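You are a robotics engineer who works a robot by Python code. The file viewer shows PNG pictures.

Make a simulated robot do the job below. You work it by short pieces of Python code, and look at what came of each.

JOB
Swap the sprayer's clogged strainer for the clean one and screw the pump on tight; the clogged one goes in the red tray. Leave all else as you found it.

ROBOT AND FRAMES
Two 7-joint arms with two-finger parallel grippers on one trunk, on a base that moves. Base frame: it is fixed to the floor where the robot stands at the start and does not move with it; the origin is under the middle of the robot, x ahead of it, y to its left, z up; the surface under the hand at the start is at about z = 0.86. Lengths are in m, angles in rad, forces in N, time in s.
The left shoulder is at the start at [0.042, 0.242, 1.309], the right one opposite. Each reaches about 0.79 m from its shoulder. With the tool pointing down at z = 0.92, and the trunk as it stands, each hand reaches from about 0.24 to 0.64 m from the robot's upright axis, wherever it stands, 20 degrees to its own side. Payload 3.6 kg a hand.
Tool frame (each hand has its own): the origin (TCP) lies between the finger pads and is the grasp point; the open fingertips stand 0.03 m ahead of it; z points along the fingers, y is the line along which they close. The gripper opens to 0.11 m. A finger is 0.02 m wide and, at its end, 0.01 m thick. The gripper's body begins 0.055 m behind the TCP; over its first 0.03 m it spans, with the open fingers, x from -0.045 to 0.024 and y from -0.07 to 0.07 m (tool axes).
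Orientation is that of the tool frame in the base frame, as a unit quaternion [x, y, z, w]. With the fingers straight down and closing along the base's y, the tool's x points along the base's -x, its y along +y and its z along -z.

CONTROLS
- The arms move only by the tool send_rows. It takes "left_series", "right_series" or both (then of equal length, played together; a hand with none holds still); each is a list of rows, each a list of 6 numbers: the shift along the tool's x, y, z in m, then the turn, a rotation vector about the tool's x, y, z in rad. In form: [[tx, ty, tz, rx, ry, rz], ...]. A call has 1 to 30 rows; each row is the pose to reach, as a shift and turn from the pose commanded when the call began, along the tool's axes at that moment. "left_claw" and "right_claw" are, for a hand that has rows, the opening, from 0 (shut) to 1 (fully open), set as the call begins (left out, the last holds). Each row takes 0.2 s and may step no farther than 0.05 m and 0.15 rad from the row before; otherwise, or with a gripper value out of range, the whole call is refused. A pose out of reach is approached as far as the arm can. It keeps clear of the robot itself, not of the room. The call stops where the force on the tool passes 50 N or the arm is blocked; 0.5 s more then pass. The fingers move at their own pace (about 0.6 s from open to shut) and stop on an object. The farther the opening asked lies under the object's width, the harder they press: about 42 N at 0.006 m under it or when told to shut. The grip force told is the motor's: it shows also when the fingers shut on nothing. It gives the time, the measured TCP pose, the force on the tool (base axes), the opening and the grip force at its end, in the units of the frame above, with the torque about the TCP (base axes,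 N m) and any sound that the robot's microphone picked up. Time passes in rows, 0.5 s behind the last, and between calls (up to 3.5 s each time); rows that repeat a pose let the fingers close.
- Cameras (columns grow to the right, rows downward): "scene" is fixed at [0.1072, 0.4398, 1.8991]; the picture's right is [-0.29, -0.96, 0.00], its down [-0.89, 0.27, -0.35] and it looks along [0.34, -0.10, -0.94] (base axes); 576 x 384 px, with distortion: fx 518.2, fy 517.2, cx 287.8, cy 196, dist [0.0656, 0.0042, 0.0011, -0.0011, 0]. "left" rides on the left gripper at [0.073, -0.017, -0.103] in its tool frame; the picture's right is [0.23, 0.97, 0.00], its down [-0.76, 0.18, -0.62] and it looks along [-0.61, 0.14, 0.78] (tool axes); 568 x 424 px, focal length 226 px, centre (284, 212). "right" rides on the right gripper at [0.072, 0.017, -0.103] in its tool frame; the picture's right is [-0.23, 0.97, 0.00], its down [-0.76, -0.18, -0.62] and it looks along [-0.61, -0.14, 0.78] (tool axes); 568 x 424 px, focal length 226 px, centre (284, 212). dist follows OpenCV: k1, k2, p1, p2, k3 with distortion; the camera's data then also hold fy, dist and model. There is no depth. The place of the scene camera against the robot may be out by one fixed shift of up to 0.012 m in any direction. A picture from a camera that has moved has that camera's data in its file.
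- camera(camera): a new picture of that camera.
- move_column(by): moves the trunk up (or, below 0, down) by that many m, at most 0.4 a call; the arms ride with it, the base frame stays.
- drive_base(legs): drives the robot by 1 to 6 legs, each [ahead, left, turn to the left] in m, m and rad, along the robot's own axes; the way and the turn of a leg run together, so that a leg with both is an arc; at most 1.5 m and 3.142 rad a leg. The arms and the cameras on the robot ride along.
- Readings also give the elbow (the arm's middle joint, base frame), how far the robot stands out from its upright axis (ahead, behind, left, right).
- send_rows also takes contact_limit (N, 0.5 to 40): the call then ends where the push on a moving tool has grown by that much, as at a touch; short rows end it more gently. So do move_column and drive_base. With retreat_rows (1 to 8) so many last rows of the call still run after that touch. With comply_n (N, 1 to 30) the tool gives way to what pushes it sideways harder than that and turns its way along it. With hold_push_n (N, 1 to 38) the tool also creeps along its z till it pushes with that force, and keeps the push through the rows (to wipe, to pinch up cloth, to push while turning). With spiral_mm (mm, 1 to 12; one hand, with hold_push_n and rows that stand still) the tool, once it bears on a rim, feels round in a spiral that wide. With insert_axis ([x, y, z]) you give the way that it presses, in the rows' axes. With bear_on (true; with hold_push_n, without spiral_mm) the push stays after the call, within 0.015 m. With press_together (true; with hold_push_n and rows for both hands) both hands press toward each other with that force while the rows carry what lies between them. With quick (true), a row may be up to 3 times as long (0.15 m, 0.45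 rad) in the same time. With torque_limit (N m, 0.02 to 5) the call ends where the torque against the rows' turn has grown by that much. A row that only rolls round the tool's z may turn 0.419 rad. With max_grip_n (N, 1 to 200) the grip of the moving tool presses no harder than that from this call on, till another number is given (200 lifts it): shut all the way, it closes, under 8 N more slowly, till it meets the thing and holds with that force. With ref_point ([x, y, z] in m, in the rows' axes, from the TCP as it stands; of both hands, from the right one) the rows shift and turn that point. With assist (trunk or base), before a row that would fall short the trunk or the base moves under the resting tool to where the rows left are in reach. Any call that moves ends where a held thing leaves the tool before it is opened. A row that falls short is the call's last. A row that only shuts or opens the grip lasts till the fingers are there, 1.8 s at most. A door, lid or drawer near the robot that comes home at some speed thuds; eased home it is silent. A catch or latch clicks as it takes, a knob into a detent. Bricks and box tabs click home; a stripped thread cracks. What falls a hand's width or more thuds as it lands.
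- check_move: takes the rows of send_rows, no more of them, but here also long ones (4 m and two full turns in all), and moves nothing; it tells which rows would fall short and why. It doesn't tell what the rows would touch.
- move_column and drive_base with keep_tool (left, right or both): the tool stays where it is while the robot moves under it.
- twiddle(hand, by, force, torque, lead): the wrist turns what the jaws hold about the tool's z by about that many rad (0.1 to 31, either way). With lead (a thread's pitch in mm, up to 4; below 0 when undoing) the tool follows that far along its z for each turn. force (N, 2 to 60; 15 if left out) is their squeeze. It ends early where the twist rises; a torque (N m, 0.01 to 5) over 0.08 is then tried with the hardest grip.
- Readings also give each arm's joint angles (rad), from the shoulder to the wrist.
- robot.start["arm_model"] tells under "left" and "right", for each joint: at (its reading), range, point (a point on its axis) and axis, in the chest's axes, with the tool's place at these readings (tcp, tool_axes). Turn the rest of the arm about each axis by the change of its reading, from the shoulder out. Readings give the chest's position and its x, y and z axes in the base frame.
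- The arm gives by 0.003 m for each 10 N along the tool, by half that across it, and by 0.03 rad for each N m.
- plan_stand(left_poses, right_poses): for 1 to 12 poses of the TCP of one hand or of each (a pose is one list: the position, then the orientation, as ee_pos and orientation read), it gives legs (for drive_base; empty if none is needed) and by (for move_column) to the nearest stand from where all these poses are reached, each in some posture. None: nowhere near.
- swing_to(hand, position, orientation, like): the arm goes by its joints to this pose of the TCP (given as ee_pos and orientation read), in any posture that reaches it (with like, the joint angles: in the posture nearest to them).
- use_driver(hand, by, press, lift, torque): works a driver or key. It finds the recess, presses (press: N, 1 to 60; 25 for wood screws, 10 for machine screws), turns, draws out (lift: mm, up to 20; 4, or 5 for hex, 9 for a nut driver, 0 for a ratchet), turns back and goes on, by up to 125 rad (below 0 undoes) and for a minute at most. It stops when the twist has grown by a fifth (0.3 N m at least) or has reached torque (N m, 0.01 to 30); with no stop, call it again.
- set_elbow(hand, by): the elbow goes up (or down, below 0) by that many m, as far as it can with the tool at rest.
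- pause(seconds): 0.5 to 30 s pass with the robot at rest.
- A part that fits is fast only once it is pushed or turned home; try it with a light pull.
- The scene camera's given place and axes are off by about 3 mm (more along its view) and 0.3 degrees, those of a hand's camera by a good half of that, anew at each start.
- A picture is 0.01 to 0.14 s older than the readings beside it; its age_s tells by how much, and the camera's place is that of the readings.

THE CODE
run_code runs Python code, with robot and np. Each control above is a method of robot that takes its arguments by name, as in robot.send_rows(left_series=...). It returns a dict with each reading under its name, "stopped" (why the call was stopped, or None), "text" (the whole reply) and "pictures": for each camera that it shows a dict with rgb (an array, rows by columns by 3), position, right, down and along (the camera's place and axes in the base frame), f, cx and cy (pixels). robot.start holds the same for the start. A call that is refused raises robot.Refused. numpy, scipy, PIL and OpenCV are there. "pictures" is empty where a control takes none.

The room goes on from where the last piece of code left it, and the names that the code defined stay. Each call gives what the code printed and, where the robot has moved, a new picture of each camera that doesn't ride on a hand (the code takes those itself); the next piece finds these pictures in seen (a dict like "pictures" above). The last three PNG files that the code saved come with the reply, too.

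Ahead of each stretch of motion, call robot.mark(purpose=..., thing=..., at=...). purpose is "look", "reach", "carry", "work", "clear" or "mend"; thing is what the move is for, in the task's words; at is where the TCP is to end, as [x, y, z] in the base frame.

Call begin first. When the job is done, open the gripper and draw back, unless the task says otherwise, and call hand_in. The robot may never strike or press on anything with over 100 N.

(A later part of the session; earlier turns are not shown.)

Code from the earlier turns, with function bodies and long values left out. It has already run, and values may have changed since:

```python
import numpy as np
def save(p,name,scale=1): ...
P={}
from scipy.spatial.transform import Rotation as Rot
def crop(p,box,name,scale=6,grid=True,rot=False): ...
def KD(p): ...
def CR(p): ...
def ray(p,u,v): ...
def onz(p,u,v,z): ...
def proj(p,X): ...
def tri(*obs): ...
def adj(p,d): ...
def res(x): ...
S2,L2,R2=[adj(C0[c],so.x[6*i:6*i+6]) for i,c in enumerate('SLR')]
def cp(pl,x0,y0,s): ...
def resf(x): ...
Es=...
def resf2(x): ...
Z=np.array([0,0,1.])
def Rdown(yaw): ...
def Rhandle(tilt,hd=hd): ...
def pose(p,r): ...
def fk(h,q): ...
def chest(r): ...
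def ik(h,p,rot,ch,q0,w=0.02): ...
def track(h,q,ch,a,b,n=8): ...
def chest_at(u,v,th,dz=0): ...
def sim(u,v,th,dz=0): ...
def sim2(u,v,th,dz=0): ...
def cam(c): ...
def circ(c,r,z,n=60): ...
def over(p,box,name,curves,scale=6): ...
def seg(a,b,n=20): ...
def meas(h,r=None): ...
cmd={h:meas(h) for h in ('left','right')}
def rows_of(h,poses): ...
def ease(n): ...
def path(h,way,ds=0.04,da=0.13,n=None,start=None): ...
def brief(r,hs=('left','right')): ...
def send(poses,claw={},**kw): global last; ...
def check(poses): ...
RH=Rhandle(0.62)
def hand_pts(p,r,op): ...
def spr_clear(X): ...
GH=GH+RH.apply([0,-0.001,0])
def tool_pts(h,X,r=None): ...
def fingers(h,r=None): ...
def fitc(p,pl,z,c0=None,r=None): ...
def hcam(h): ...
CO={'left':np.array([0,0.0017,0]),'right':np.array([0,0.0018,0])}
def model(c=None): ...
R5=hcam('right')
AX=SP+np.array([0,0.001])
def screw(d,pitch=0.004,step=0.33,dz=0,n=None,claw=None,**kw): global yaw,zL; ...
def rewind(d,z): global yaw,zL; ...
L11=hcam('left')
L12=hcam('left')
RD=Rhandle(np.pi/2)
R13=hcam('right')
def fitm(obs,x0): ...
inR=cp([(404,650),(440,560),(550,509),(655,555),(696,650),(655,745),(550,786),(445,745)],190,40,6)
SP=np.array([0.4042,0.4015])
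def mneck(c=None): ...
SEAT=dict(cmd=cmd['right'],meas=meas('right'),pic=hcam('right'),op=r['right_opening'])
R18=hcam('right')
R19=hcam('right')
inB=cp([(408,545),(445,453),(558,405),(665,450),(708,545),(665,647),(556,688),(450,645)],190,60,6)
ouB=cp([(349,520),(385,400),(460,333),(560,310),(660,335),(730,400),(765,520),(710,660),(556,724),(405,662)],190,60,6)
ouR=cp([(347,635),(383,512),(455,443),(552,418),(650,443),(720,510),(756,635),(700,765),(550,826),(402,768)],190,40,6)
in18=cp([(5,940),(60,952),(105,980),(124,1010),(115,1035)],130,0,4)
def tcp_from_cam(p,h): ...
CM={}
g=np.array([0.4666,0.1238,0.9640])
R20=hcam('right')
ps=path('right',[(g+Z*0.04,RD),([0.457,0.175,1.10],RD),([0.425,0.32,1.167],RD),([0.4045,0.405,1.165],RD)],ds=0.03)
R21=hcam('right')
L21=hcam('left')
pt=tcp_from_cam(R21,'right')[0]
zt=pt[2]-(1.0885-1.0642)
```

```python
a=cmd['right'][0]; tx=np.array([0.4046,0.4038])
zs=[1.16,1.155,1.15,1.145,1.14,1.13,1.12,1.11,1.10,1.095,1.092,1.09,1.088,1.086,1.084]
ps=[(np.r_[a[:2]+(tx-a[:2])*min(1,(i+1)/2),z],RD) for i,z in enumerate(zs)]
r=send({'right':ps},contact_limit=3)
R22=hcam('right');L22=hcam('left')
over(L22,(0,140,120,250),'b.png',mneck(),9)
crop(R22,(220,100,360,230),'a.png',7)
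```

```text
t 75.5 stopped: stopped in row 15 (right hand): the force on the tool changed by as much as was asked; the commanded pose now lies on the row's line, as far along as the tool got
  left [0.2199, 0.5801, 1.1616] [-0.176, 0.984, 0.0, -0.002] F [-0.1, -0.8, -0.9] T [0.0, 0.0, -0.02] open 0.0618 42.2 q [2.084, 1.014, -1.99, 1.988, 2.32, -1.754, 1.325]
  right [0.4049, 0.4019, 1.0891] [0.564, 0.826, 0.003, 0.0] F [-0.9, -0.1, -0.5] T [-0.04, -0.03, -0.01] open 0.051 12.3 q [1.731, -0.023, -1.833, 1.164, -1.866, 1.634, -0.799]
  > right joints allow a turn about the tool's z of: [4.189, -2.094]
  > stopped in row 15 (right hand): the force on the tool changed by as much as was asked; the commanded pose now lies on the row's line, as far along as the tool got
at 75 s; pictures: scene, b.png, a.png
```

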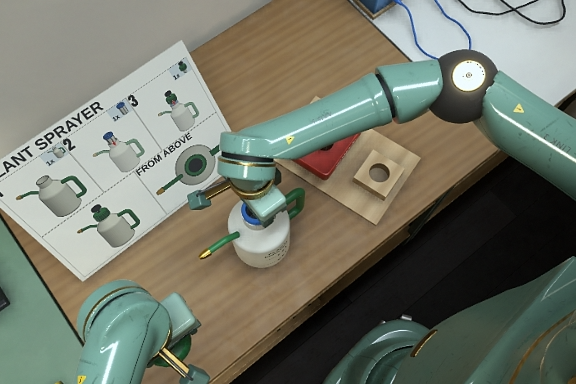

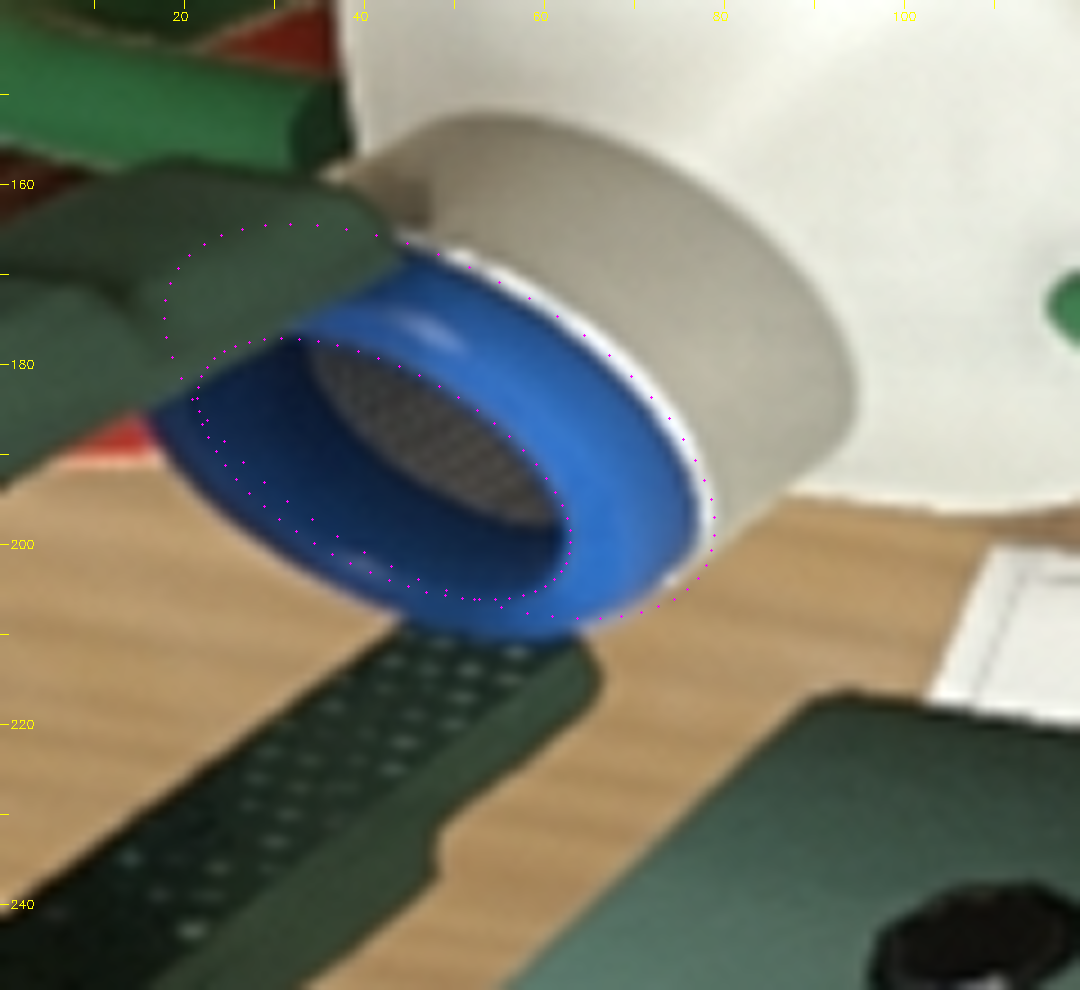

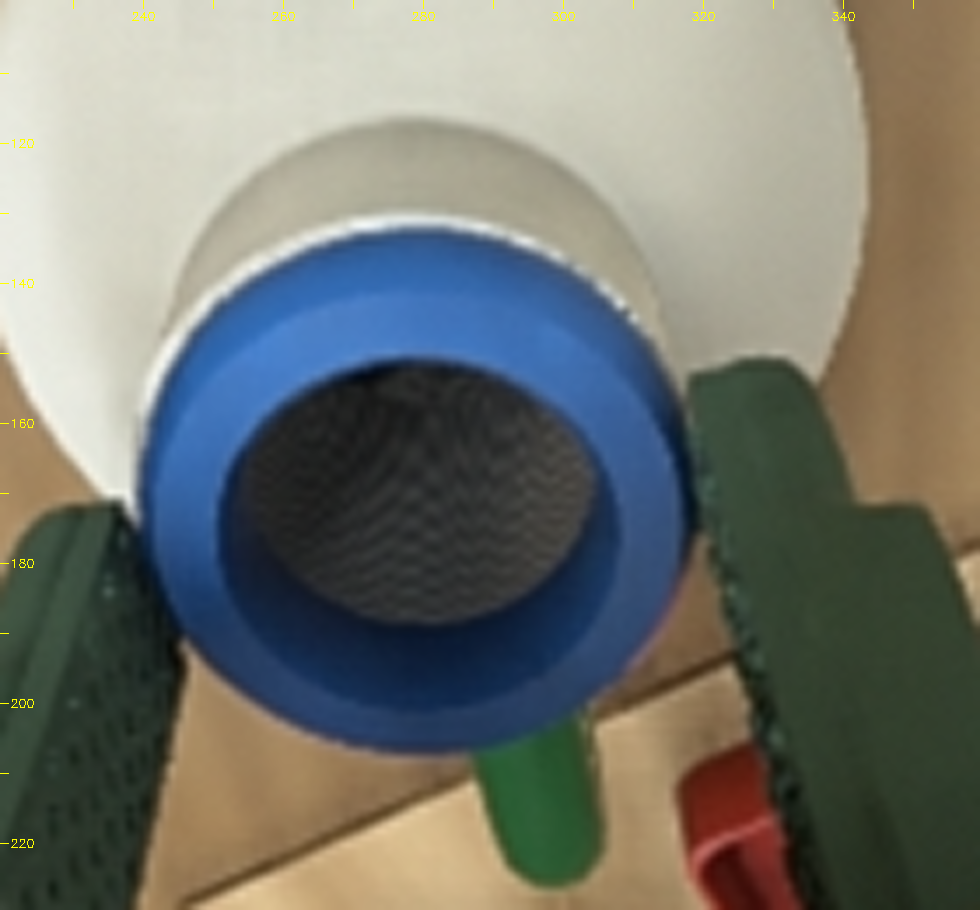

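```python
robot.mark(purpose='clear',thing='clean strainer',at=[0.41,0.39,1.115])
r=send({'right':[cmd['right']]},{'right':0.66},max_grip_n=200)
assert r['right_opening']>0.062
pr=path('right',[([0.409,0.391,1.113],RD),([0.435,0.325,1.105],Rhandle(1.28)),([0.447,0.295,1.045],Rhandle(0.88)),(GH,RH)],ds=0.022,da=0.085)
pl=path('left',[(np.r_[AX,1.165],Rdown(1.6))],ds=0.04,da=0.14)
pl=[cmd['left']]*(len(pr)-len(pl))+pl
print(len(pr),[round(float(np.min(np.linalg.norm(hand_pts(*a,.06)[:,None]-hand_pts(*b,.07)[None],axis=2))),3) for a,b in zip(pl,pr)])
assert min(np.min(np.linalg.norm(hand_pts(*a,.06)[:,None]-hand_pts(*b,.07)[None],axis=2)) for a,b in zip(pl,pr))>0.08
robot.mark(purpose='reach',thing="sprayer's handle",at=list(map(float,GH)))
r=send({'left':pl,'right':pr})
R23=hcam('right'); over(R23,(120,0,480,280),'a.png',model()[:2]+fingers('right'),3)
L23=hcam('left'); over(L23,(150,20,430,300),'b.png',model()[:2]+mneck(),4)
print(tcp_from_cam(R23,'right')[0],tcp_from_cam(L23,'left')[0],tcp_from_cam(L12,'left')[0])
```

```text
t 76.1 stopped: None
  left [0.2198, 0.58, 1.1617] [-0.176, 0.984, 0.0, -0.002] F [-0.1, 0.5, -0.7] T [-0.04, 0.01, 0.02] open 0.0618 42.6 q [2.084, 1.014, -1.99, 1.988, 2.32, -1.754, 1.325]
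  right [0.4052, 0.4017, 1.089] [0.564, 0.826, 0.002, 0.001] F [0.0, 0.0, -0.6] T [-0.04, -0.01, 0.0] open 0.0731 0.0 q [1.73, -0.023, -1.833, 1.162, -1.864, 1.634, -0.801]
  > left_mean force: [0.08, 0.12, -0.59]
  > right_mean force: [-0.25, -0.2, 0.03]
  > right joints allow a turn about the tool's z of: [4.189, -2.094]
14 [0.098, 0.102, 0.123, 0.142, 0.153, 0.154, 0.145, 0.133, 0.124, 0.119, 0.119, 0.124, 0.117, 0.114]
t 79.4 stopped: None
  left [0.4069, 0.4051, 1.1636] [0.717, -0.697, 0.001, 0.002] F [0.1, -0.2, -0.6] T [-0.03, -0.02, 0.01] open 0.0618 41.8 q [2.084, 0.152, -2.112, 1.379, 2.56, -1.482, 2.559]
  right [0.4382, 0.3114, 0.9863] [0.5, 0.736, 0.258, -0.376] F [0.2, 0.8, 0.0] T [0.01, 0.0, -0.01] open 0.0731 0.0 q [1.04, 0.646, -1.375, 1.52, -1.445, 0.798, -1.251]
  > left joints allow a turn about the tool's z of: [6.283, -0.698]
  > right joints allow a turn about the tool's z of: [5.585, -1.745]
[0.4395 0.3128 0.9851] [0.4065 0.4046 1.163 ] [0.4042 0.4042 1.1631]
at 79 s; pictures: scene, a.png, b.png
```

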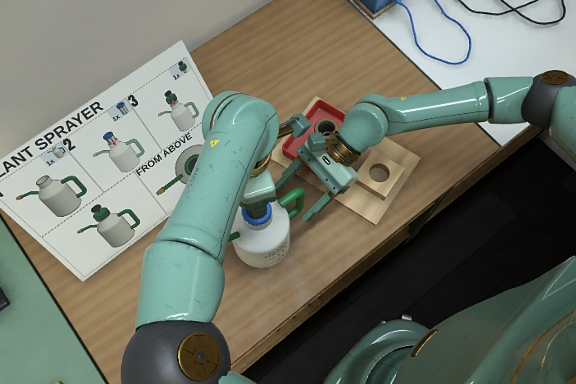

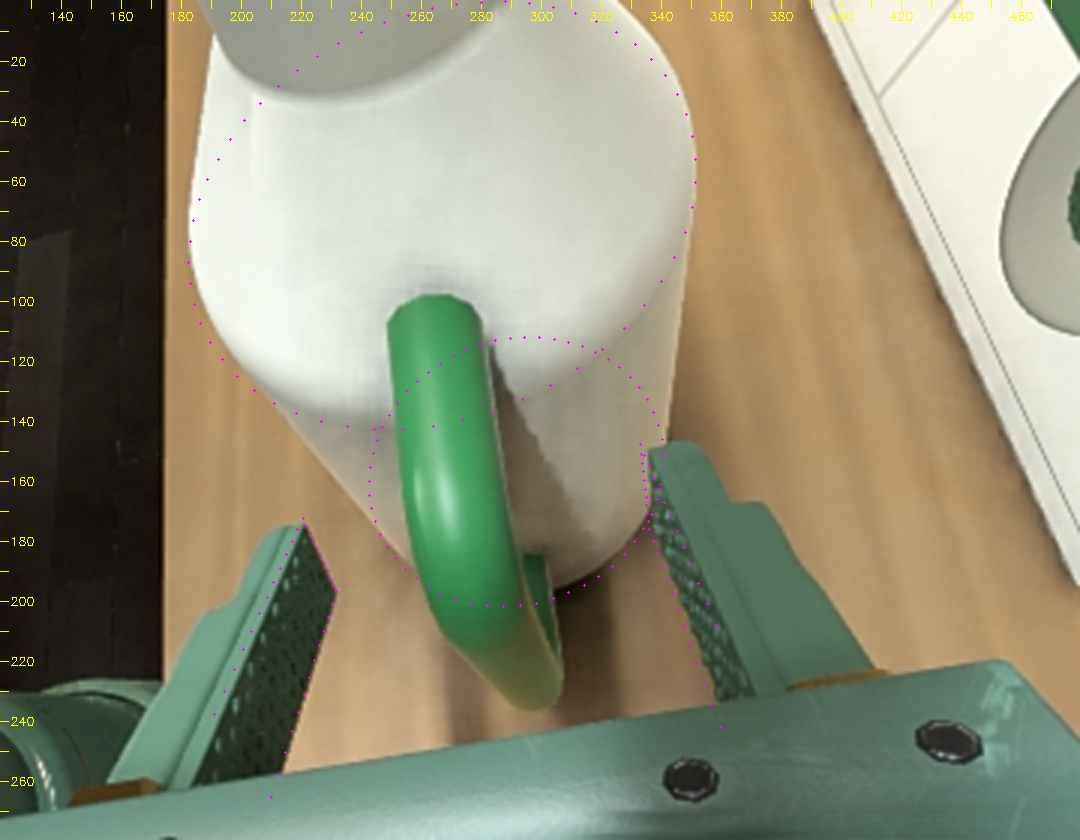

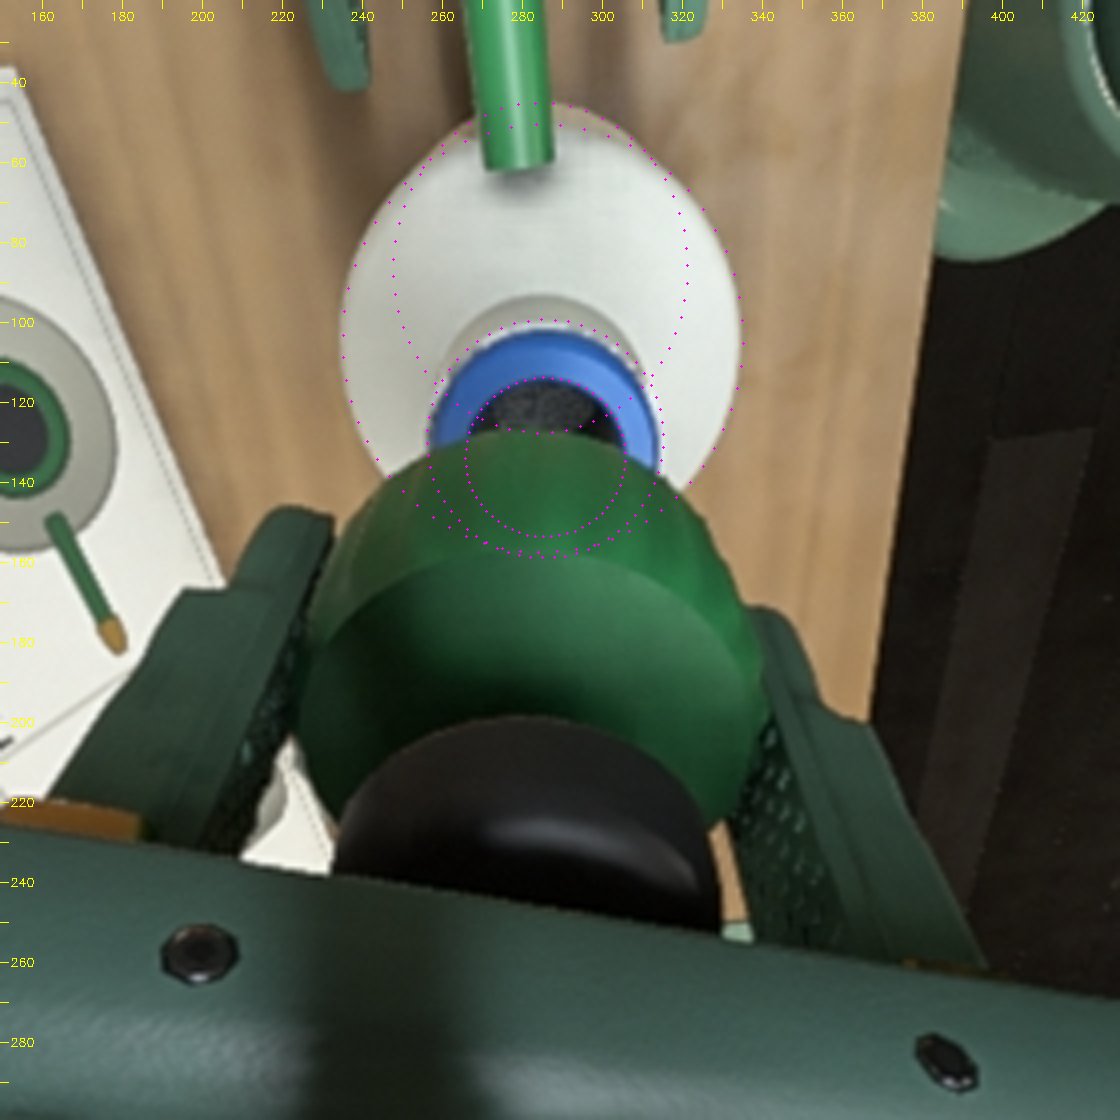

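```python
r=send({'right':[cmd['right']]},{'right':0})
L24=hcam('left'); over(L24,(210,60,360,260),'a.png',mneck(),6)
crop(L12,(210,60,360,260),'b.png',6)
pt,qt=tcp_from_cam(L24,'left'); print(pt,qt.as_quat())
capT=cp([(530,550),(440,565),(370,602),(320,660),(620,572),(690,615),(740,690),(330,848),(725,820)],150,20,4)
for dz in (0.004,0.006,0.008,0.010):
    f=fitc(L24,capT,pt[2]+dz); print(dz,f[0][:2]-pt[:2],f)
```

```text
t 80.1 stopped: None
  left [0.4076, 0.4033, 1.1643] [0.717, -0.697, 0.001, 0.002] F [-0.8, -0.1, -0.5] T [0.02, 0.04, 0.02] open 0.0618 42.2 q [2.084, 0.152, -2.11, 1.379, 2.56, -1.484, 2.559]
  right [0.4399, 0.3092, 0.9867] [0.501, 0.736, 0.258, -0.376] F [-0.9, 0.1, 1.3] T [-0.01, 0.04, 0.02] open 0.0178 42.2 q [1.04, 0.646, -1.374, 1.518, -1.442, 0.803, -1.255]
  > left_mean force: [0.02, 0.48, -0.97]
  > right_mean force: [-0.09, -0.14, 0.63]
  > right joints allow a turn about the tool's z of: [5.585, -1.745]
[0.4065 0.4044 1.1633] [ 0.7169 -0.6972  0.002   0.003 ]
0.004 [0.0002 0.0047] (array([0.4067, 0.409 , 0.0323]), 0.001)
0.006 [0.0006 0.0032] (array([0.4071, 0.4075, 0.0317]), 0.001)
0.008 [0.0009 0.0016] (array([0.4074, 0.406 , 0.031 ]), 0.001)
0.01 [0.0013 0.0001] (array([0.4078, 0.4044, 0.0304]), 0.001)
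at 80 s; pictures: scene, a.png, b.png
```

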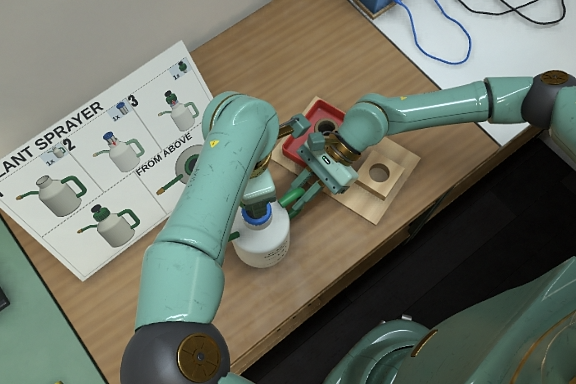

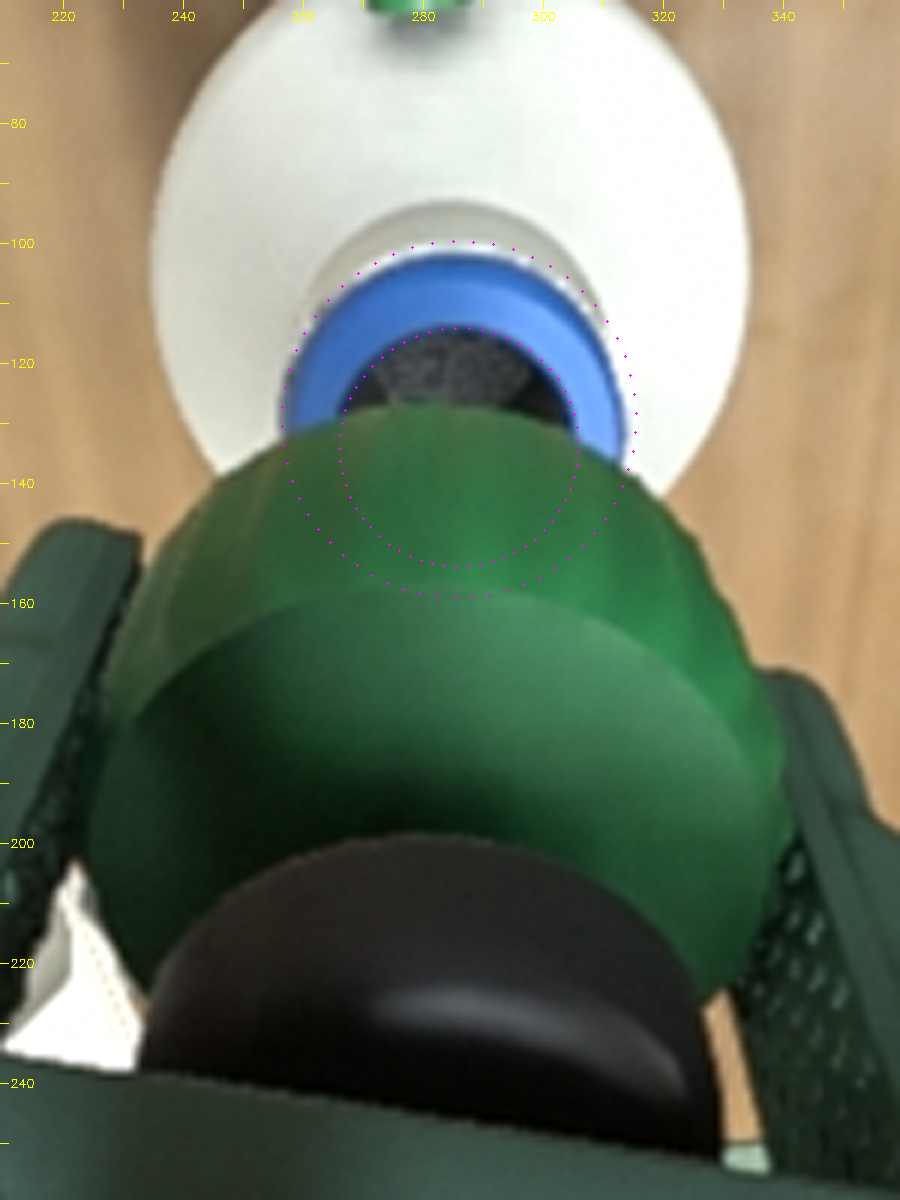

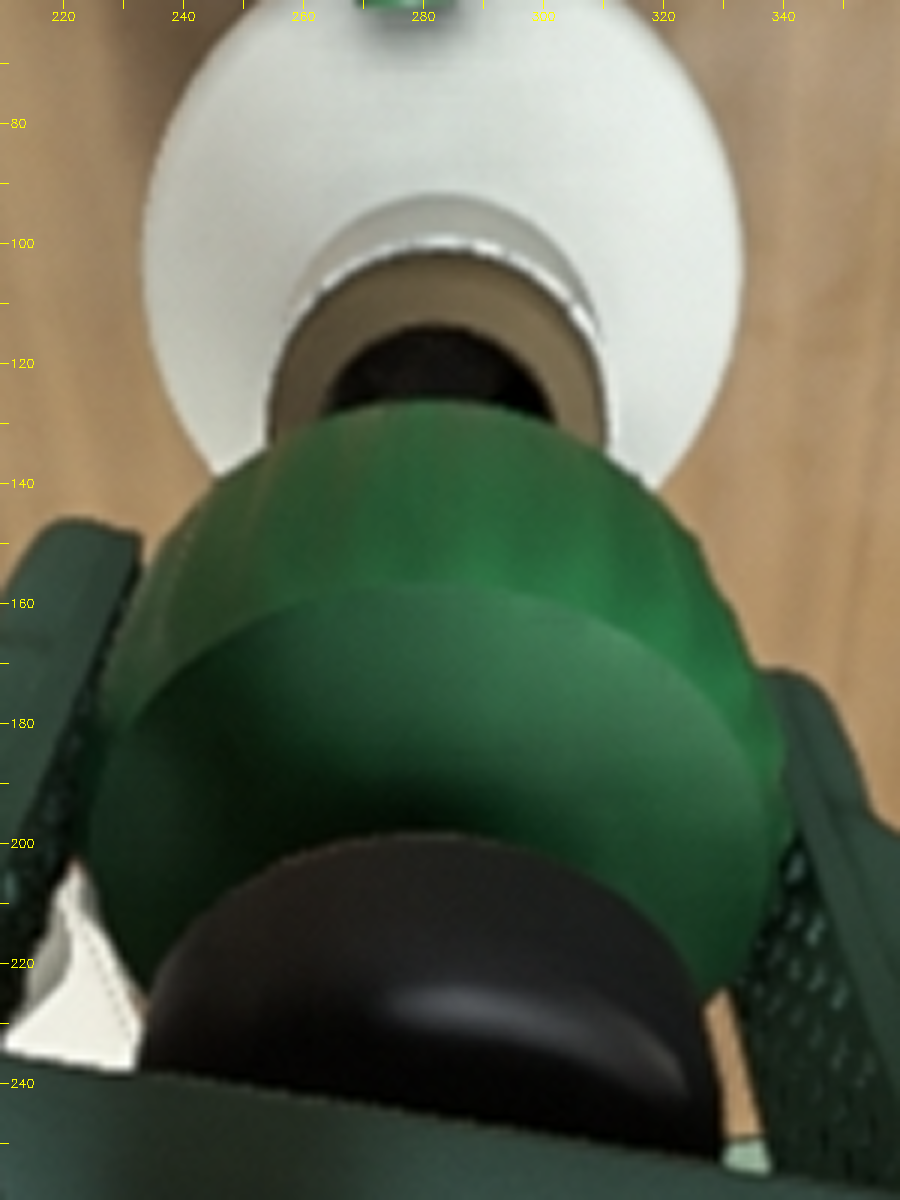

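```python
AX=np.array([0.4043,0.4042])
robot.mark(purpose='carry',thing='pump',at=[0.4045,0.404,1.07])
yaw=1.6
r=send({'left':path('left',[(np.r_[AX,1.145],Rdown(yaw)),(np.r_[AX,1.096],Rdown(yaw))],ds=0.012)},contact_limit=4)
L25=hcam('left'); over(L25,(190,50,380,220),'a.png',mneck()+[circ(SP,.0275,1.0287)]+model()[1:2],6)
over(L11,(190,50,380,220),'b.png',mneck()+[circ(SP,.0275,1.0287)]+model()[1:2],6)
print(tcp_from_cam(L25,'left')[0],tcp_from_cam(L11,'left')[0])
```

```text
t 83.3 stopped: None
  left [0.4041, 0.4038, 1.0969] [0.717, -0.697, 0.001, 0.002] F [-0.3, 0.6, -1.3] T [0.0, -0.02, 0.0] open 0.0618 41.7 q [1.967, 0.147, -2.152, 1.408, 2.409, -1.344, 2.557]
  right [0.4396, 0.3092, 0.9867] [0.501, 0.736, 0.258, -0.376] F [1.3, -1.6, 2.4] T [-0.03, 0.02, -0.01] open 0.0178 42.6 q [1.04, 0.648, -1.375, 1.522, -1.445, 0.799, -1.25]
  > left joints allow a turn about the tool's z of: [6.283, -0.698]
[0.4034 0.4048 1.0954] [0.4034 0.4047 1.073 ]
at 83 s; pictures: scene, a.png, b.png
```

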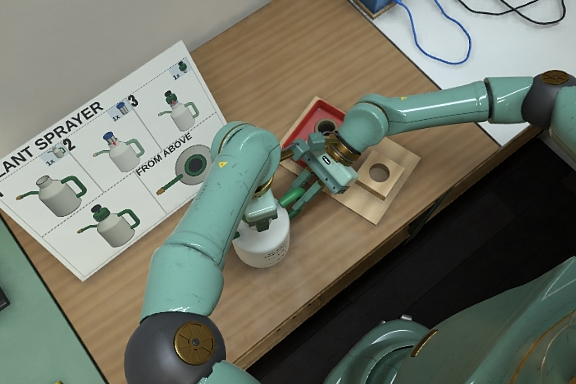

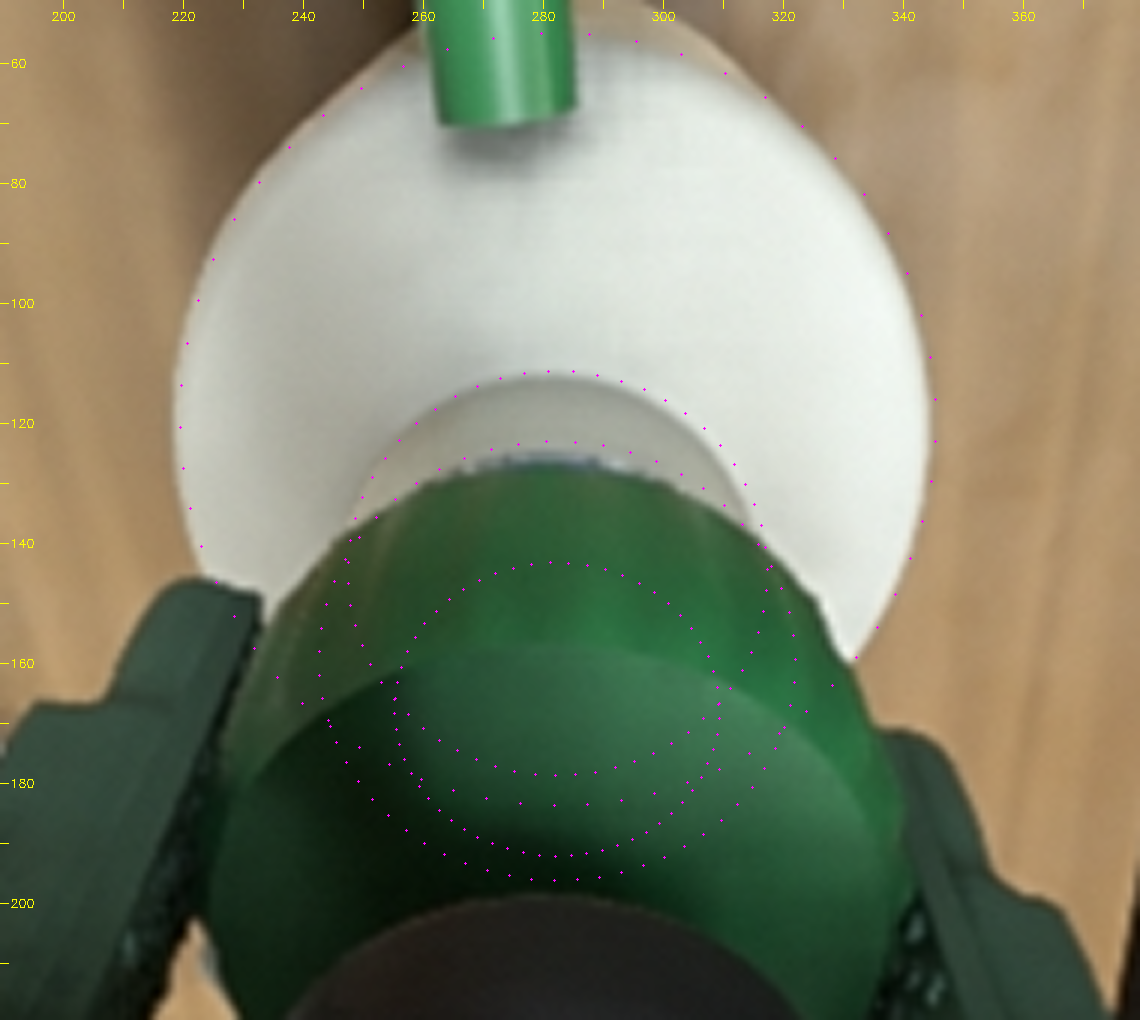

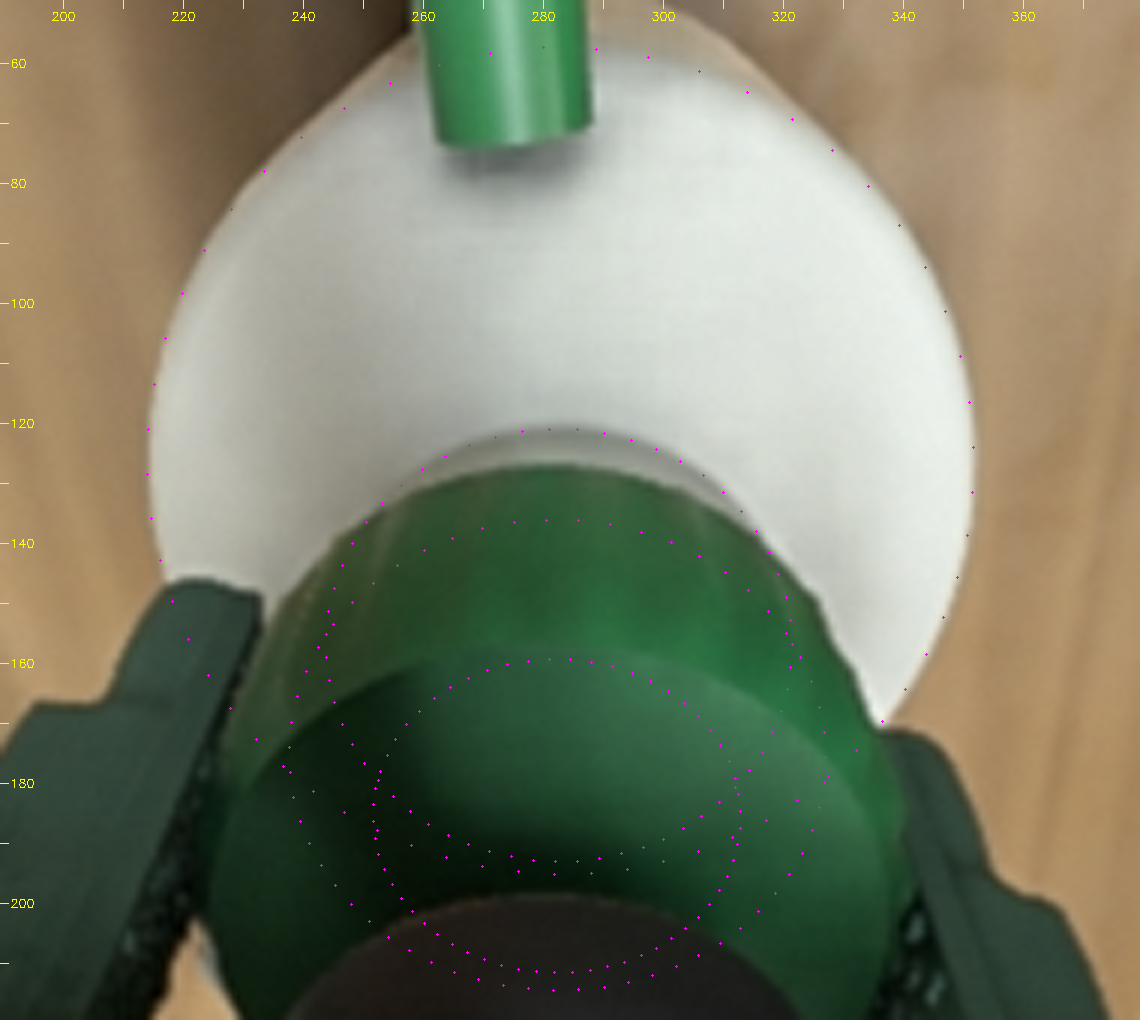

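```python
AX=np.array([0.4048,0.4044])
zs=[1.092,1.088,1.084,1.080,1.076,1.073,1.071,1.069,1.067,1.065,1.063]
r=send({'left':[(np.r_[AX,z],Rdown(yaw)) for z in zs]},contact_limit=4)
L26=hcam('left'); over(L26,(190,50,380,220),'a.png',[circ(SP,.0275,1.0287)]+model()[1:2],6)
R26=hcam('right'); crop(R26,(120,0,400,200),'b.png',4)
print(tcp_from_cam(L26,'left')[0])
```

```text
t 85.7 stopped: stopped in row 10 (left hand): the force on the tool changed by as much as was asked; the commanded pose now lies on the row's line, as far along as the tool got
  left [0.4048, 0.4039, 1.0718] [0.717, -0.697, 0.0, 0.001] F [-0.7, -0.8, -0.2] T [0.05, 0.1, 0.0] open 0.0618 41.9 q [1.915, 0.136, -2.166, 1.391, 2.358, -1.304, 2.55]
  right [0.4398, 0.3093, 0.9867] [0.502, 0.735, 0.258, -0.376] F [-0.3, 1.0, 2.0] T [-0.02, -0.03, 0.02] open 0.0178 42.2 q [1.04, 0.648, -1.374, 1.52, -1.445, 0.799, -1.25]
  > left joints allow a turn about the tool's z of: [6.283, -0.698]
  > stopped in row 10 (left hand): the force on the tool changed by as much as was asked; the commanded pose now lies on the row's line, as far along as the tool got
[0.4034 0.4042 1.0693]
at 86 s; pictures: scene, a.png, b.png
```

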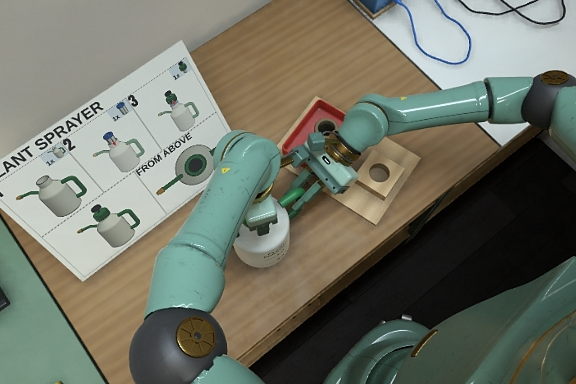

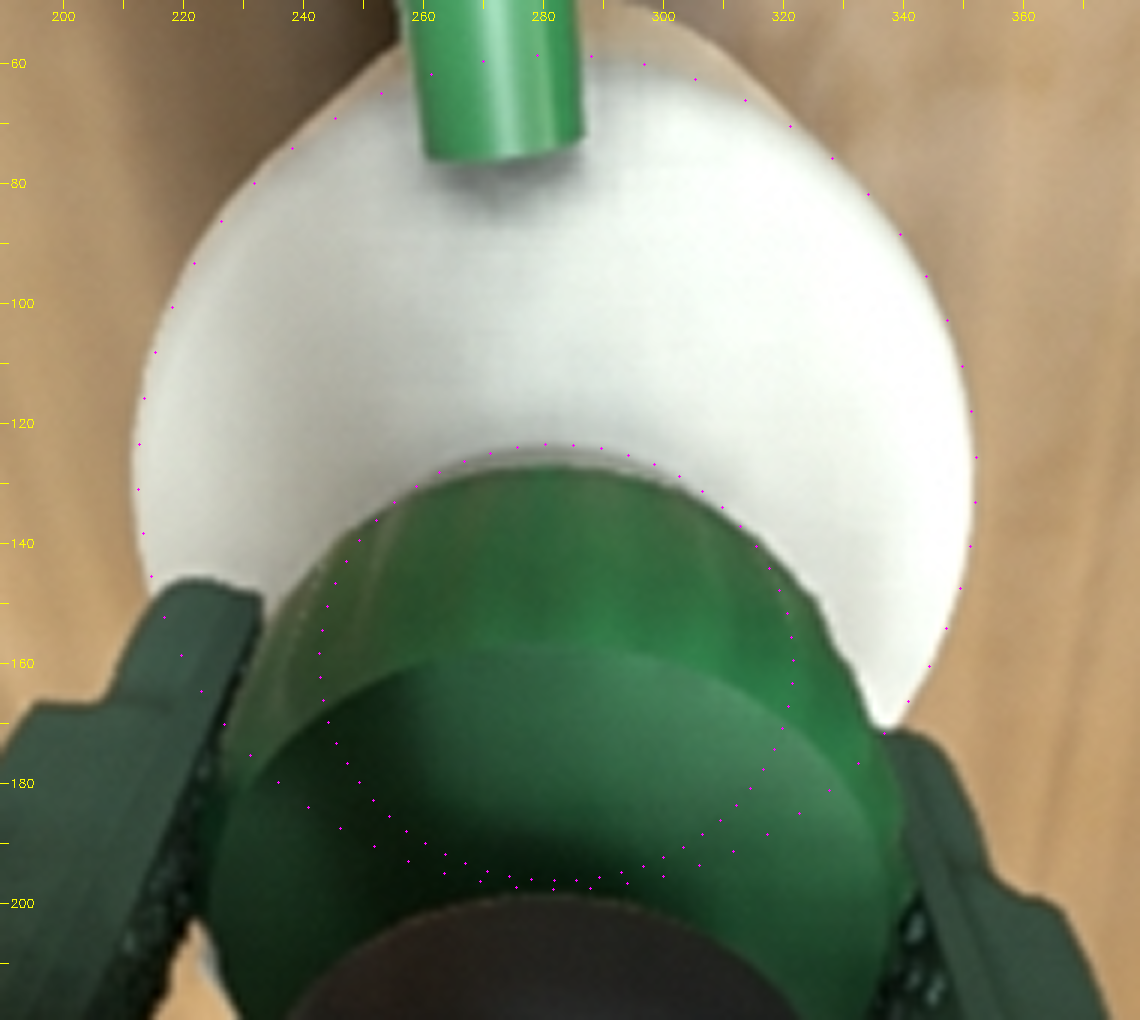

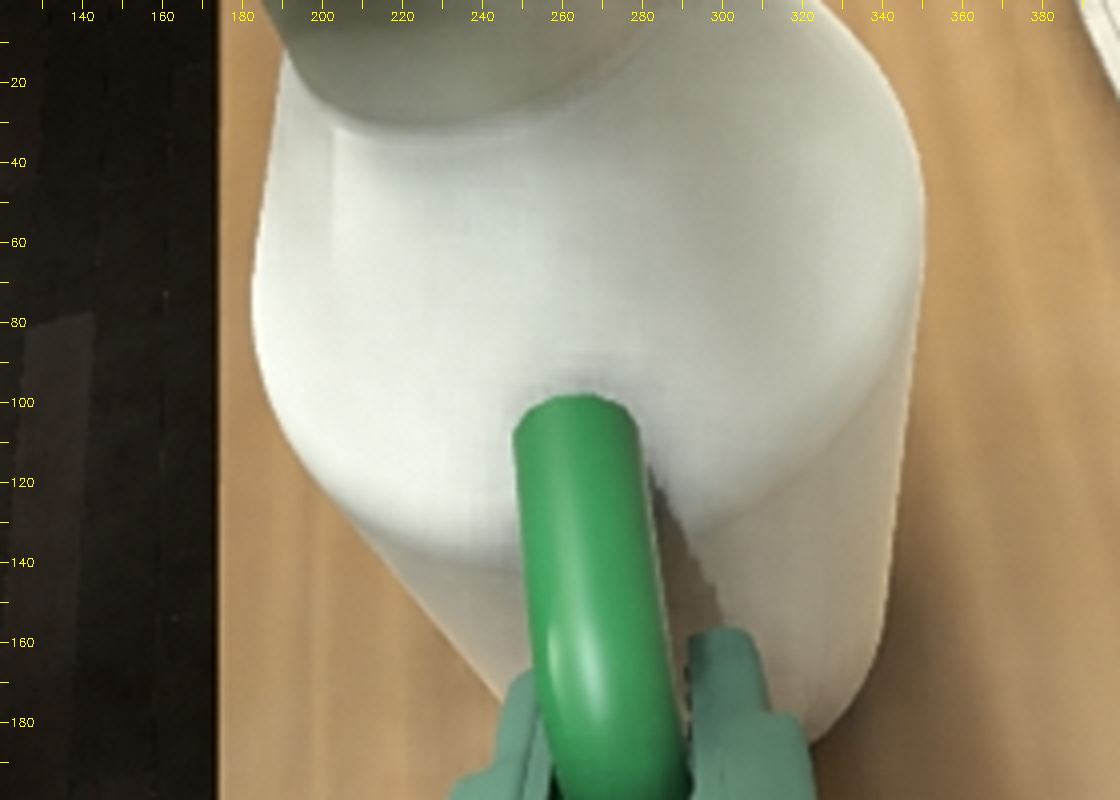

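```python
zL=1.0705; cmd['left']=(np.r_[AX,zL],Rdown(yaw))
robot.mark(purpose='work',thing='pump',at=[float(AX[0]),float(AX[1]),1.062])
r=screw(-5.4,pitch=0.003,step=0.28,hold_push_n=5,torque_limit=0.5)
L27=hcam('left'); over(L27,(190,50,380,220),'a.png',[circ(SP,.0275,1.0287)]+model()[1:2],6)
R27=hcam('right'); crop(R27,(120,0,400,200),'b.png',4)
print(tcp_from_cam(L27,'left')[0])
```

```text
t 90.3 stopped: None
  left [0.404, 0.4033, 1.0667] [0.947, -0.321, 0.001, 0.002] F [2.9, -2.0, 3.0] T [0.0, -0.02, 0.04] open 0.0618 42.4 q [1.316, 0.227, -1.264, 1.395, 1.97, -2.15, -2.438]
  right [0.4395, 0.3096, 0.9868] [0.502, 0.735, 0.258, -0.376] F [-2.4, 1.7, 3.0] T [-0.06, -0.06, 0.02] open 0.0178 41.9 q [1.04, 0.646, -1.375, 1.52, -1.447, 0.799, -1.248]
  > left joints allow a turn about the tool's z of: [0.873, -6.109]
yaw -3.8000000000000003 zL 1.0679216899219113
[0.4035 0.4027 1.0657]
at 90 s; pictures: scene, a.png, b.png
```

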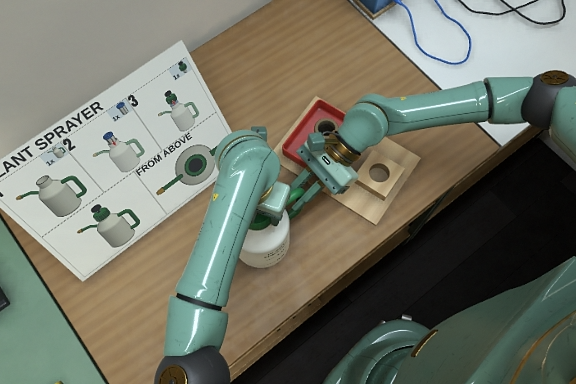

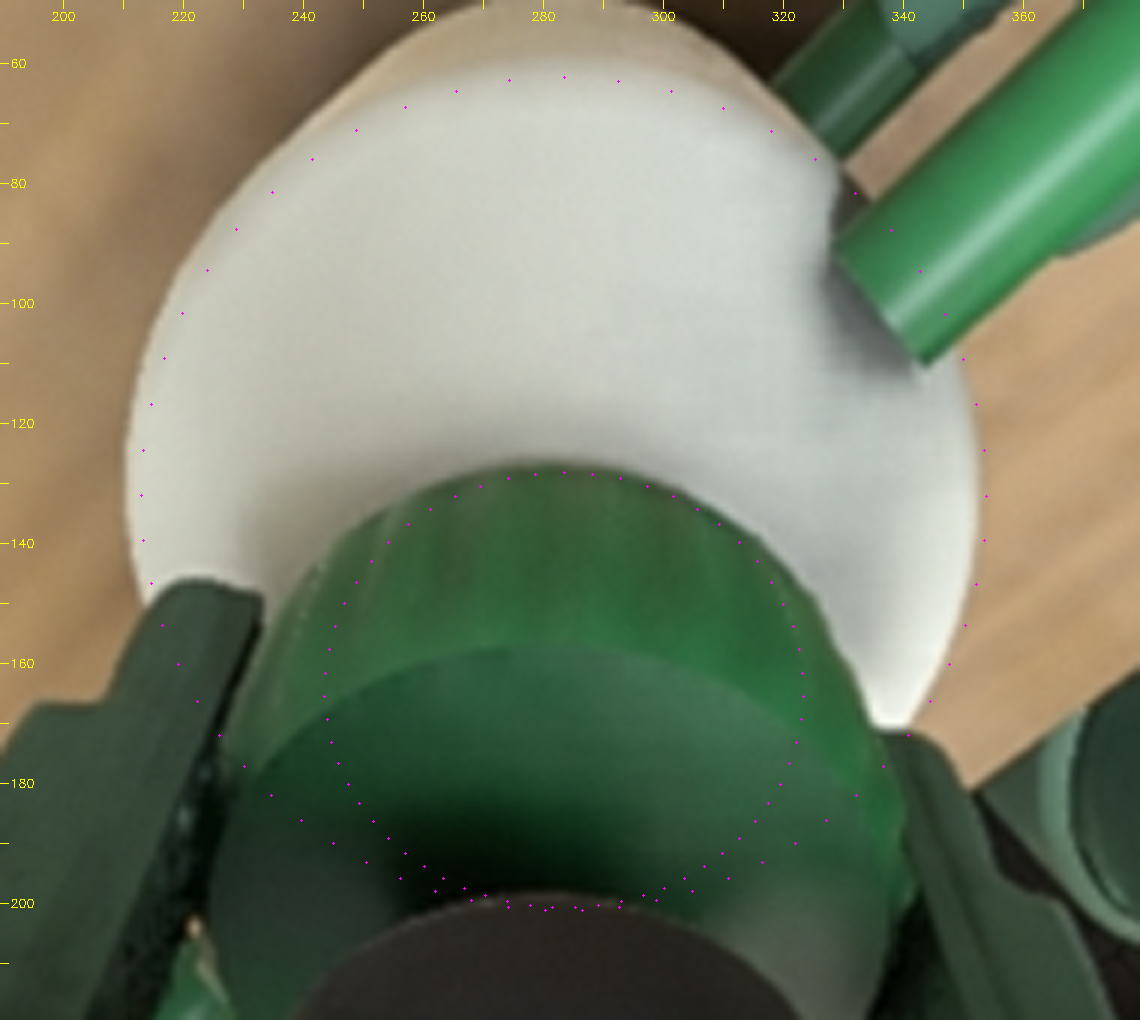

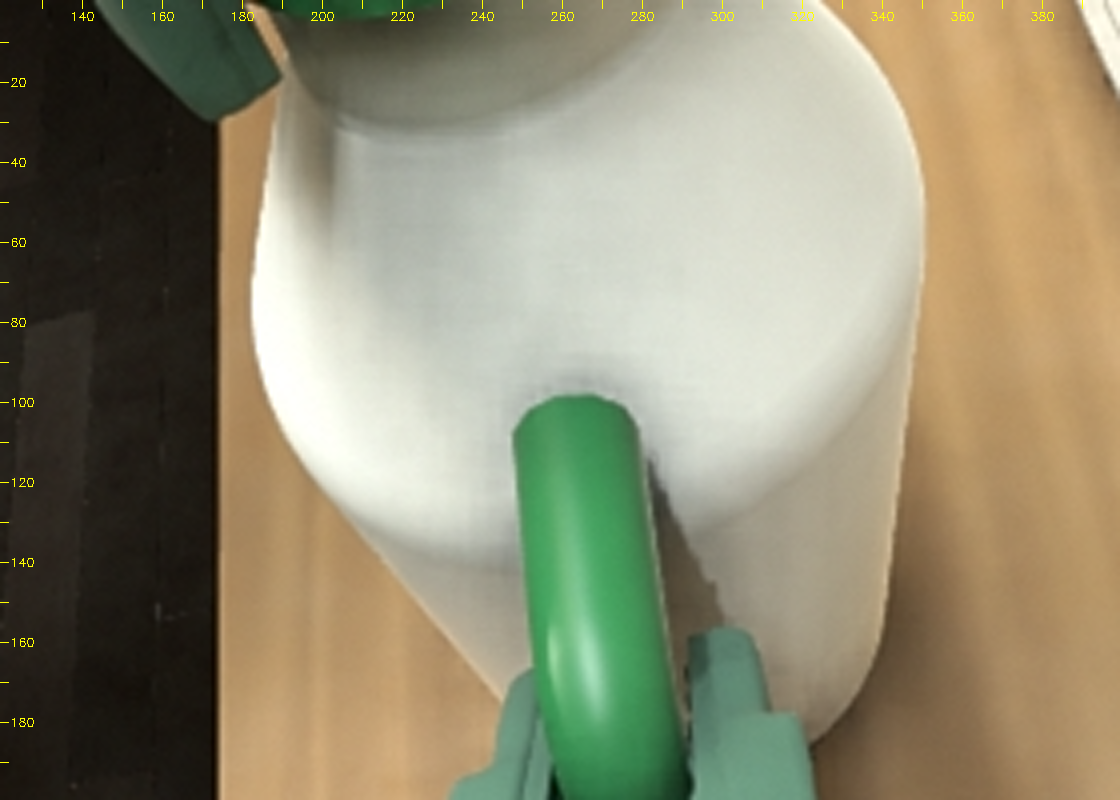

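```python
def regrip(d):
    global yaw,zL
    r=send({'left':[cmd['left']]},{'left':0.74}); assert r['left_opening']>0.075
    n=int(np.ceil(abs(d)/0.40+1.6))
    r=send({'left':[(np.r_[AX,zL+0.001*s],Rdown(yaw+s*d)) for s in ease(n)]}); assert not r['stopped']
    yaw+=d; zL+=0.001
    return send({'left':[cmd['left']]},{'left':0})
r=regrip(5.4)
assert r['left_grip_force']>30
r=screw(-5.4,pitch=0.0035,step=0.28,hold_push_n=3,torque_limit=0.5)
R28=hcam('right'); crop(R28,(120,0,400,200),'b.png',4); crop(R5,(120,0,400,200),'a.png',4)
```

```text
t 91.3 stopped: None
  left [0.4035, 0.4038, 1.0663] [0.947, -0.322, 0.0, 0.001] F [0.5, 0.3, 0.5] T [0.01, 0.01, 0.01] open 0.0815 0.1 q [1.316, 0.227, -1.265, 1.395, 1.972, -2.152, -2.438]
  right [0.4398, 0.3094, 0.9866] [0.501, 0.734, 0.259, -0.378] F [-0.7, 0.3, 2.1] T [0.07, 0.03, 0.04] open 0.0178 41.7 q [1.038, 0.648, -1.374, 1.518, -1.442, 0.799, -1.253]
  > left_mean force: [0.45, -0.25, -0.66]
  > right_mean force: [-0.82, 0.75, 2.62]
  > left joints allow a turn about the tool's z of: [0.873, -6.109]
t 94.9 stopped: None
  left [0.4044, 0.4054, 1.067] [0.719, -0.695, -0.003, 0.001] F [0.1, -0.1, 0.7] T [-0.02, 0.0, 0.0] open 0.0815 0.1 q [1.871, 0.154, -2.114, 1.382, 2.316, -1.353, 2.59]
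  right [0.4398, 0.3095, 0.9867] [0.501, 0.734, 0.259, -0.378] F [-0.6, -1.0, 2.1] T [0.03, 0.04, 0.02] open 0.0178 41.9 q [1.038, 0.646, -1.374, 1.518, -1.443, 0.799, -1.251]
  > left joints allow a turn about the tool's z of: [6.283, -0.698]
t 95.9 stopped: None
  left [0.4039, 0.4051, 1.066] [0.719, -0.695, -0.004, 0.001] F [-1.3, 2.3, 1.0] T [0.02, 0.02, -0.03] open 0.062 42.1 q [1.873, 0.154, -2.114, 1.384, 2.316, -1.354, 2.592]
  right [0.4398, 0.3091, 0.9865] [0.502, 0.733, 0.259, -0.378] F [0.8, -1.2, 1.0] T [0.14, 0.09, 0.05] open 0.0178 42.5 q [1.037, 0.648, -1.37, 1.518, -1.438, 0.799, -1.258]
  > left_mean force: [-0.18, 1.1, 1.05]
  > right_mean force: [-0.31, -0.11, 1.47]
  > left joints allow a turn about the tool's z of: [6.283, -0.698]
t 100.6 stopped: None
  left [0.4039, 0.4046, 1.0635] [0.946, -0.325, -0.002, 0.003] F [-2.3, -0.7, 4.1] T [-0.05, 0.03, 0.07] open 0.062 42.1 q [1.295, 0.22, -1.244, 1.384, 1.962, -2.169, -2.445]
  right [0.4398, 0.3096, 0.9867] [0.504, 0.733, 0.259, -0.377] F [0.4, 1.2, 0.7] T [0.09, 0.13, -0.13] open 0.0178 41.5 q [1.037, 0.646, -1.374, 1.518, -1.443, 0.796, -1.246]
  > left joints allow a turn about the tool's z of: [0.873, -6.109]
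yaw -3.8000000000000003 zL 1.0659136614974742
at 101 s; pictures: scene, b.png, a.png
```

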